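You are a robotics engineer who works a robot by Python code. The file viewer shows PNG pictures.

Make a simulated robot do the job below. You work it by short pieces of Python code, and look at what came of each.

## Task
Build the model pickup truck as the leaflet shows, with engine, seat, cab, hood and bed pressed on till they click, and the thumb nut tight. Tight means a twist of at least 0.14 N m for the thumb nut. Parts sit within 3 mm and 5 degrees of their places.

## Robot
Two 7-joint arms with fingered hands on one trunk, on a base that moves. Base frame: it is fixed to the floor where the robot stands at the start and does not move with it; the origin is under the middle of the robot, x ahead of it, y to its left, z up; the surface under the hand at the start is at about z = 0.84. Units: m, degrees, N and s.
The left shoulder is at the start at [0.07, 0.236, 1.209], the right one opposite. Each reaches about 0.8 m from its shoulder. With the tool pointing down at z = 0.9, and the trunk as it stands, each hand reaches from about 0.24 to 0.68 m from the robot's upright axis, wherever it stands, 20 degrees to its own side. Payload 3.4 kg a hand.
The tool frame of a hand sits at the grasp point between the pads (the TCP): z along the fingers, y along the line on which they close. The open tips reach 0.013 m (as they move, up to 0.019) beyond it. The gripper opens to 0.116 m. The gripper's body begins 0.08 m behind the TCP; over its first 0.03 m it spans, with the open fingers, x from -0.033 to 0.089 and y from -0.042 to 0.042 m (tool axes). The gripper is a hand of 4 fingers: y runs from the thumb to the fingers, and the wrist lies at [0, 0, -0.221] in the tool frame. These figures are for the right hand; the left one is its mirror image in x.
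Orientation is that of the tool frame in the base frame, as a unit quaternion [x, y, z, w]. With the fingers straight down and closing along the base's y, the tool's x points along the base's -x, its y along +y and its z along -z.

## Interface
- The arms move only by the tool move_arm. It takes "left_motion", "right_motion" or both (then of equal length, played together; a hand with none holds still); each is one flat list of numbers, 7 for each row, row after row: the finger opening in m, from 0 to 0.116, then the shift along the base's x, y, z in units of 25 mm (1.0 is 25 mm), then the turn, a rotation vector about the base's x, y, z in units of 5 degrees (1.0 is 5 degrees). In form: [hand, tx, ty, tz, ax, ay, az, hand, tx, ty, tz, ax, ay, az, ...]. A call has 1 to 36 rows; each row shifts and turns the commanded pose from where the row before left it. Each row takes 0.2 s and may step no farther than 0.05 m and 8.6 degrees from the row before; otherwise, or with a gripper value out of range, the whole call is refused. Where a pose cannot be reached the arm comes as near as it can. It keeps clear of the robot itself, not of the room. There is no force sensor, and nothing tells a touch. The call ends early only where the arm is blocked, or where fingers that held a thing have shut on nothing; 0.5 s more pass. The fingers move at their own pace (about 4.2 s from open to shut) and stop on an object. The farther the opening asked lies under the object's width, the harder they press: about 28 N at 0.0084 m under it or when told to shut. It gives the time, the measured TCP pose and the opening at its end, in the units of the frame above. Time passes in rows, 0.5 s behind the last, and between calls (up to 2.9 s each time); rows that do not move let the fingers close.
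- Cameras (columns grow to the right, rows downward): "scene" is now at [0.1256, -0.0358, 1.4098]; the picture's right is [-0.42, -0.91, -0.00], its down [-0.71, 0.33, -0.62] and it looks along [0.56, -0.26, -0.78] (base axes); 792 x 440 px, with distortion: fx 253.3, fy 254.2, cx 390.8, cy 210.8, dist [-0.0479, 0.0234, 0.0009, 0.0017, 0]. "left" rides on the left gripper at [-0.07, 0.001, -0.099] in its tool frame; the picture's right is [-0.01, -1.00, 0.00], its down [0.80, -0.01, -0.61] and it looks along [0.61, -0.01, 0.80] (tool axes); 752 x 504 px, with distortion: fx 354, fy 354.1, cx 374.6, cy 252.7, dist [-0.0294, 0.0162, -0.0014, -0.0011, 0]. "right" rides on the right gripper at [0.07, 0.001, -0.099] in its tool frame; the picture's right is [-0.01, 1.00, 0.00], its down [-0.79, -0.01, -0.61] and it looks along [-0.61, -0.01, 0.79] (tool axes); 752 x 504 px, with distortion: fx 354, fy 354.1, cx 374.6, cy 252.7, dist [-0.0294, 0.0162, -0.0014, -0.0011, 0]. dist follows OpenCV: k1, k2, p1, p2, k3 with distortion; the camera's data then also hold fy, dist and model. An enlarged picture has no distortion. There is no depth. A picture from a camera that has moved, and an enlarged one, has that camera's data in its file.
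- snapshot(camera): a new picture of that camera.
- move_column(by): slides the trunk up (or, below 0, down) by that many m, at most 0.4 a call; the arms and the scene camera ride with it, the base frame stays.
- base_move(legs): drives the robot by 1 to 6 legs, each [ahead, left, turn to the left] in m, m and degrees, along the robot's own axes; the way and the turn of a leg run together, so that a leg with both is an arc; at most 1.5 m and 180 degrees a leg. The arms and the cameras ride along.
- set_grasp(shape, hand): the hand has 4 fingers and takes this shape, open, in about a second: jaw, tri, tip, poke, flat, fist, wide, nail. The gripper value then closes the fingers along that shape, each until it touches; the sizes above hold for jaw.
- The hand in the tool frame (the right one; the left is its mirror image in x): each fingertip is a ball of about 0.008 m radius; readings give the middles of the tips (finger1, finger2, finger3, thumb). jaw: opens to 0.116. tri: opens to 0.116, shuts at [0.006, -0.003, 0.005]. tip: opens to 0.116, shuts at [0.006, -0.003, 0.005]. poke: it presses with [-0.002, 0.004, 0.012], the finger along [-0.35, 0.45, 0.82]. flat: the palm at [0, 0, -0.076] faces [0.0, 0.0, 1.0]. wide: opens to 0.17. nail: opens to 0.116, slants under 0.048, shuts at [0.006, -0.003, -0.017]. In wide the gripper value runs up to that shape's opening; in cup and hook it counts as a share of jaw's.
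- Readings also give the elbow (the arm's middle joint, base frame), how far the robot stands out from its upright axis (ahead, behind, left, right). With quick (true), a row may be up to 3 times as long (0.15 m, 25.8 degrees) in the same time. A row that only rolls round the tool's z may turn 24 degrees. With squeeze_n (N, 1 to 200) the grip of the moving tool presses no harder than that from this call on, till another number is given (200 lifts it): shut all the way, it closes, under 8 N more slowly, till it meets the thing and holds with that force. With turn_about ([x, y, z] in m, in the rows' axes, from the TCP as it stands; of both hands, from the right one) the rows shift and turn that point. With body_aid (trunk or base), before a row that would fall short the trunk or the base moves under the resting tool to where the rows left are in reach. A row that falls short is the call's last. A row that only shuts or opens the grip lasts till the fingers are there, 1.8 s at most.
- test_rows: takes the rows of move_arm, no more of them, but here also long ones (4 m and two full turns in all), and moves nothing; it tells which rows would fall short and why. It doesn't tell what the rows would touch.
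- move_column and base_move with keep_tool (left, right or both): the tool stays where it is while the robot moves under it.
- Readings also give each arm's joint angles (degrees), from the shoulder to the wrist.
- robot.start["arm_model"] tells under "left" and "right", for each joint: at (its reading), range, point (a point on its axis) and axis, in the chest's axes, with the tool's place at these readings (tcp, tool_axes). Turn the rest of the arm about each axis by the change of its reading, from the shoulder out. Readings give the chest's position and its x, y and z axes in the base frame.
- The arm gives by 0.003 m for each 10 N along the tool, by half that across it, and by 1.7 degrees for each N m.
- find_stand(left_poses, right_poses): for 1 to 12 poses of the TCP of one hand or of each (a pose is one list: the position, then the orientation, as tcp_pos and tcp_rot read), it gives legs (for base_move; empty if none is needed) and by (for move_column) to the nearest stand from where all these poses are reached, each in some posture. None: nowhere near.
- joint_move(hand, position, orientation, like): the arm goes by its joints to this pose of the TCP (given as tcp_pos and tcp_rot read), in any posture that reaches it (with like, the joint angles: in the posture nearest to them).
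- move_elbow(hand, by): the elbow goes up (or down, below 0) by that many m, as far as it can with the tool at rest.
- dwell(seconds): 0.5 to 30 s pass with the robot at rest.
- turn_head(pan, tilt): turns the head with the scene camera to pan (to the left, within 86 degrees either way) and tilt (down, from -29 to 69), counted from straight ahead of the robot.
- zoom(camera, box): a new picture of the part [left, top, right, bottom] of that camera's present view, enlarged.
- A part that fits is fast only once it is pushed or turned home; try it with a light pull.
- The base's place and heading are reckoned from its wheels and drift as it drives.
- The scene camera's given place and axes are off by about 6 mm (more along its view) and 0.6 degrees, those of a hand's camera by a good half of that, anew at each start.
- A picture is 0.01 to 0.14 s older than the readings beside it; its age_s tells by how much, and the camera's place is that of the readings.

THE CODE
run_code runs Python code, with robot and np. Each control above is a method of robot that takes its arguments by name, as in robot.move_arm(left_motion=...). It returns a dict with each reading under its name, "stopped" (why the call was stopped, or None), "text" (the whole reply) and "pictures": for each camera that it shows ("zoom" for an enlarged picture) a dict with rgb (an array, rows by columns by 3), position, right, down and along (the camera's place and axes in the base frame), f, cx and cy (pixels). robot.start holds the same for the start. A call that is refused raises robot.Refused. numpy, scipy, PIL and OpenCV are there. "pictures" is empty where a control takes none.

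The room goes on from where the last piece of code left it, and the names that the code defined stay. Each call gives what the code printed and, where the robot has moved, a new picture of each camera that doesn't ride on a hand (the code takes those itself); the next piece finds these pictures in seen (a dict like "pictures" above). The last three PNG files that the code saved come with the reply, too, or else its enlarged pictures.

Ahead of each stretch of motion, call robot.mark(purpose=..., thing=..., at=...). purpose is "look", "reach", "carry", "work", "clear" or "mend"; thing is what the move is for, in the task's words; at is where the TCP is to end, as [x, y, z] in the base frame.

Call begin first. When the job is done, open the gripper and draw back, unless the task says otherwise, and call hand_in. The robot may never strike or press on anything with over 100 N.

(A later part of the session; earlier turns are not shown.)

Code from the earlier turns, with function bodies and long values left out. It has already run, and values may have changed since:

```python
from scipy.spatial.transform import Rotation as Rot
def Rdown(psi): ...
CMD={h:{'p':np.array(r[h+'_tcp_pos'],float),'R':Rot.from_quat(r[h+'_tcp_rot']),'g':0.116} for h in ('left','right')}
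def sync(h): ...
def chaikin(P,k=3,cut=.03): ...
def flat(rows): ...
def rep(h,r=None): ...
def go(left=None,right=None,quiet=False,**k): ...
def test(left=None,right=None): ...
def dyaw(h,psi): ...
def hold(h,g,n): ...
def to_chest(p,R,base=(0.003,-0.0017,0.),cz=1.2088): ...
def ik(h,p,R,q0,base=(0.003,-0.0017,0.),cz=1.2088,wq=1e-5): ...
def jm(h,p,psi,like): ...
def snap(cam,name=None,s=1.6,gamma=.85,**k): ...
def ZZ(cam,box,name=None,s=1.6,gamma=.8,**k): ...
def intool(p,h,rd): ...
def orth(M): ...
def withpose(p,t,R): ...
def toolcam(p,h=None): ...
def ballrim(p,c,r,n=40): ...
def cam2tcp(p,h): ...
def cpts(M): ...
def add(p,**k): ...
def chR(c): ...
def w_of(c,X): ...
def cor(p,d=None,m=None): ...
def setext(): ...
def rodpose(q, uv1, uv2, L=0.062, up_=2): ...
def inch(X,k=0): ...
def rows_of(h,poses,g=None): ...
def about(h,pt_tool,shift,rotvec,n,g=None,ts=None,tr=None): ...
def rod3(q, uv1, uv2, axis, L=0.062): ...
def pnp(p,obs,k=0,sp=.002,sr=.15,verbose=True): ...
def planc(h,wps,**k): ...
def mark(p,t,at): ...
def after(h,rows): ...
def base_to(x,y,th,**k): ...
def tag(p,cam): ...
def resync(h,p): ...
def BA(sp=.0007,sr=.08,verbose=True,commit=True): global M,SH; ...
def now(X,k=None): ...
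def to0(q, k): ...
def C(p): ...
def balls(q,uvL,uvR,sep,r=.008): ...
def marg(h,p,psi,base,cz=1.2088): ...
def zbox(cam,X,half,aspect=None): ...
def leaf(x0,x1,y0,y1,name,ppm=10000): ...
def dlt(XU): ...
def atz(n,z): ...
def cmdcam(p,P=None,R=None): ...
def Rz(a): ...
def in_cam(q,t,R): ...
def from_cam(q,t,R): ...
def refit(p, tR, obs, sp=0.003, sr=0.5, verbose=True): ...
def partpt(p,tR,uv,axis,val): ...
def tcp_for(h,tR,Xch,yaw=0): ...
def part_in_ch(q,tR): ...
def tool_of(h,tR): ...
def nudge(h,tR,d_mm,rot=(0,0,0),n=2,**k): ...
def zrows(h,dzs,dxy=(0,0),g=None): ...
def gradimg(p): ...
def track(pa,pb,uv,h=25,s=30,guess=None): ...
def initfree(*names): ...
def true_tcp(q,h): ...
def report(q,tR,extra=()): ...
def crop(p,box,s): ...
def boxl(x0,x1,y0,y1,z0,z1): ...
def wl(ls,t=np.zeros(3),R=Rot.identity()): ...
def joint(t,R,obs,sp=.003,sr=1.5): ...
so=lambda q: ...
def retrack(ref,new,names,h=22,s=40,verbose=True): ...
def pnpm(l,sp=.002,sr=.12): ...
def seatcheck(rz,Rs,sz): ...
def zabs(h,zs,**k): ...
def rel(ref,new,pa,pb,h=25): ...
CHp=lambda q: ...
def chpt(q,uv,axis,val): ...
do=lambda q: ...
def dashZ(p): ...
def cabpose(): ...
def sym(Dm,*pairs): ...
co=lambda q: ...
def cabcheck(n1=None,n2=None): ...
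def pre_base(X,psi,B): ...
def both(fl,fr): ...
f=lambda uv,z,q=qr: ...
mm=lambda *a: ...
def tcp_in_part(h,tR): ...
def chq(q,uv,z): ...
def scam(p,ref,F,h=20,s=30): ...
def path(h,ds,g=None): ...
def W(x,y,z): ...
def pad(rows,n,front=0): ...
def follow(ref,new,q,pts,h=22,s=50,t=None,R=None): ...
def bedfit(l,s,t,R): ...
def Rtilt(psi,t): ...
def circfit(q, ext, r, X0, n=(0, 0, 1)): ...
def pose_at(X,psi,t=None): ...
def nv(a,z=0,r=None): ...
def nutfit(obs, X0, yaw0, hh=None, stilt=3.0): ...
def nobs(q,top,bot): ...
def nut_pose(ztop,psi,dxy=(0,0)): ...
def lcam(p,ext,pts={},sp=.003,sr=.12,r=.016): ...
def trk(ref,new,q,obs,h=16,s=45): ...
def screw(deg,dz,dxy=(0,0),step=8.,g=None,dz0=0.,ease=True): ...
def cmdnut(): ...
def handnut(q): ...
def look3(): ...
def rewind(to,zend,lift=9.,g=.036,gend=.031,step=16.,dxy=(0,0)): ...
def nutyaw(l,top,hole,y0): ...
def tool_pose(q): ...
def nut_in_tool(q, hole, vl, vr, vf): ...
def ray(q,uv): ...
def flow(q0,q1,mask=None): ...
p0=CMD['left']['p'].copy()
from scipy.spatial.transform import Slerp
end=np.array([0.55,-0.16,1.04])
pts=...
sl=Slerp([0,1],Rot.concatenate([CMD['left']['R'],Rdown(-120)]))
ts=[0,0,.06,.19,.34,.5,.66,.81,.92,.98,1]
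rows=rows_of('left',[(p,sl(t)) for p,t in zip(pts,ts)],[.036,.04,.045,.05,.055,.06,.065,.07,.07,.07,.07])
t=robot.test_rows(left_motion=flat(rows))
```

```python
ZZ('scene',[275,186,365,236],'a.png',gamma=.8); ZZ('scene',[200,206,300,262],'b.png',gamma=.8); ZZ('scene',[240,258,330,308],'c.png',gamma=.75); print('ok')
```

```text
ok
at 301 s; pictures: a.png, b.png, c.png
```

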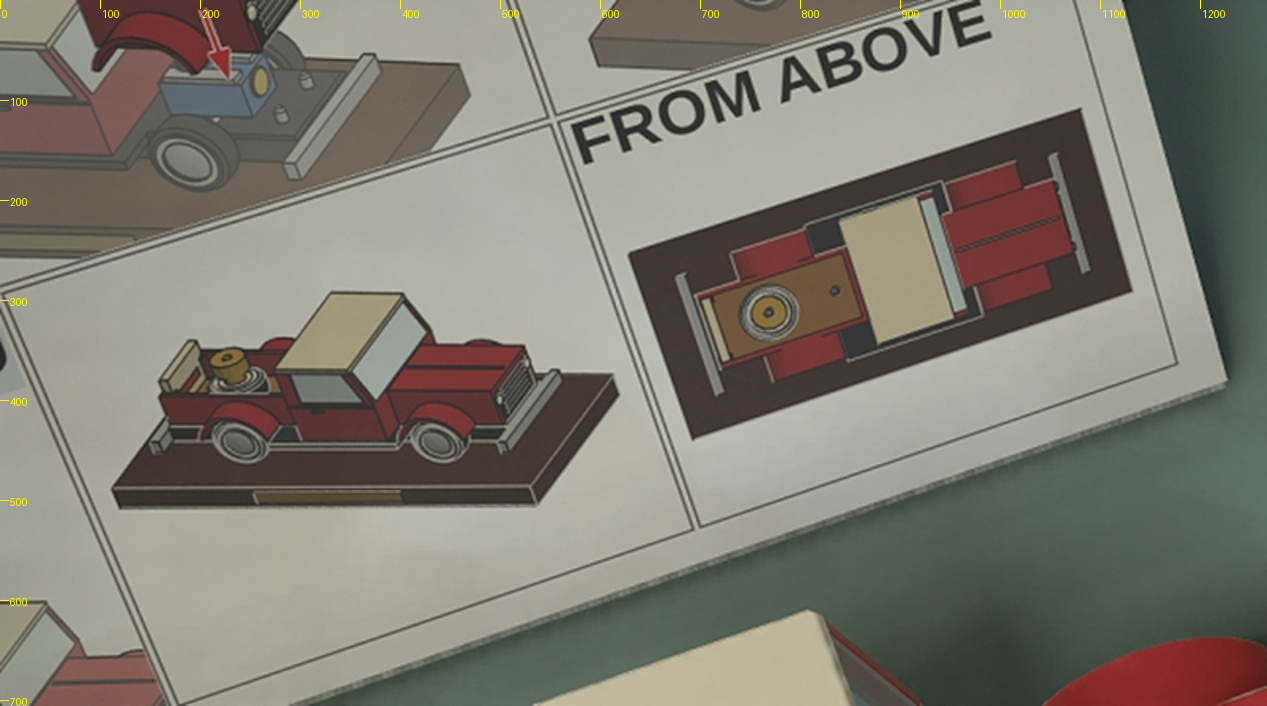

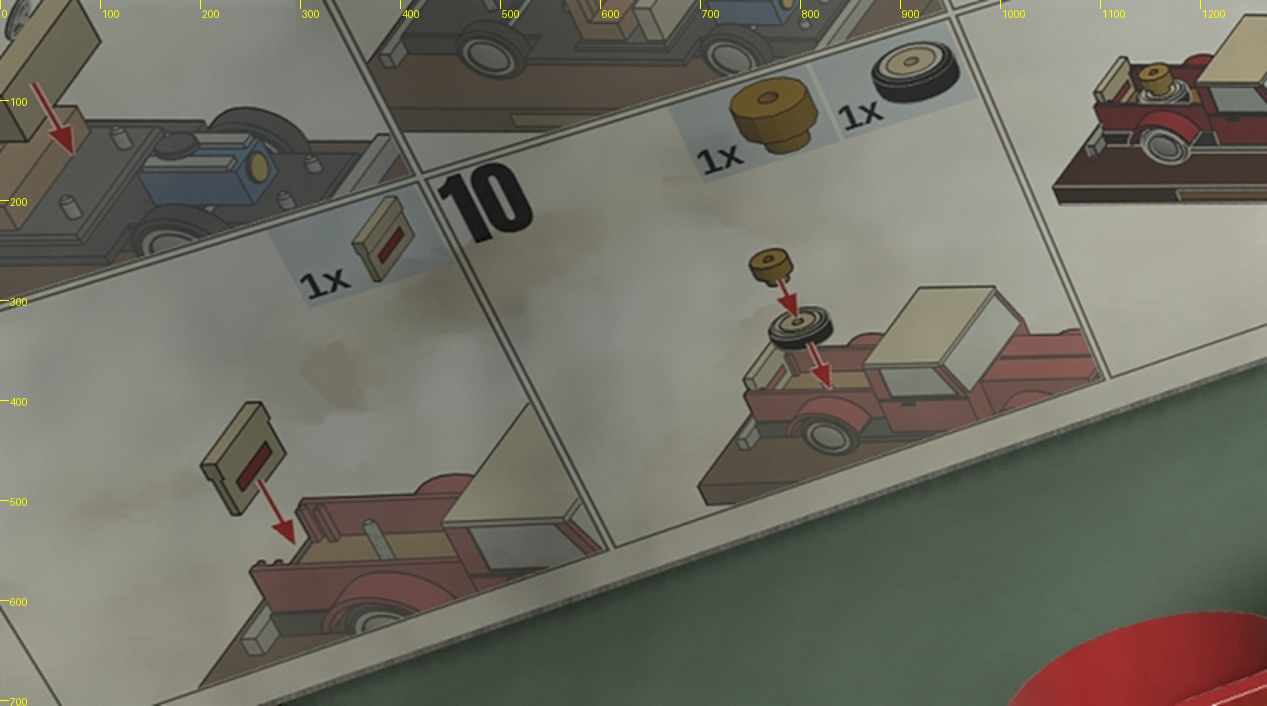

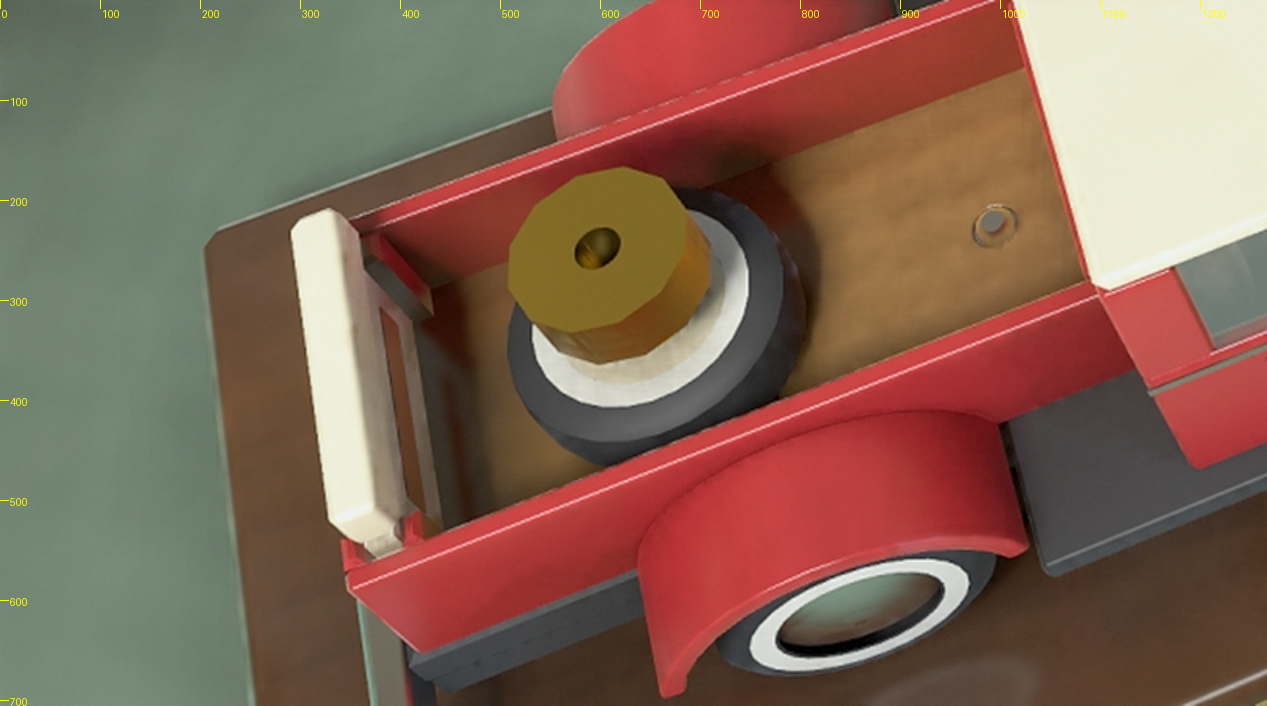

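Request:
hand_in()

```text
Handed in.
```

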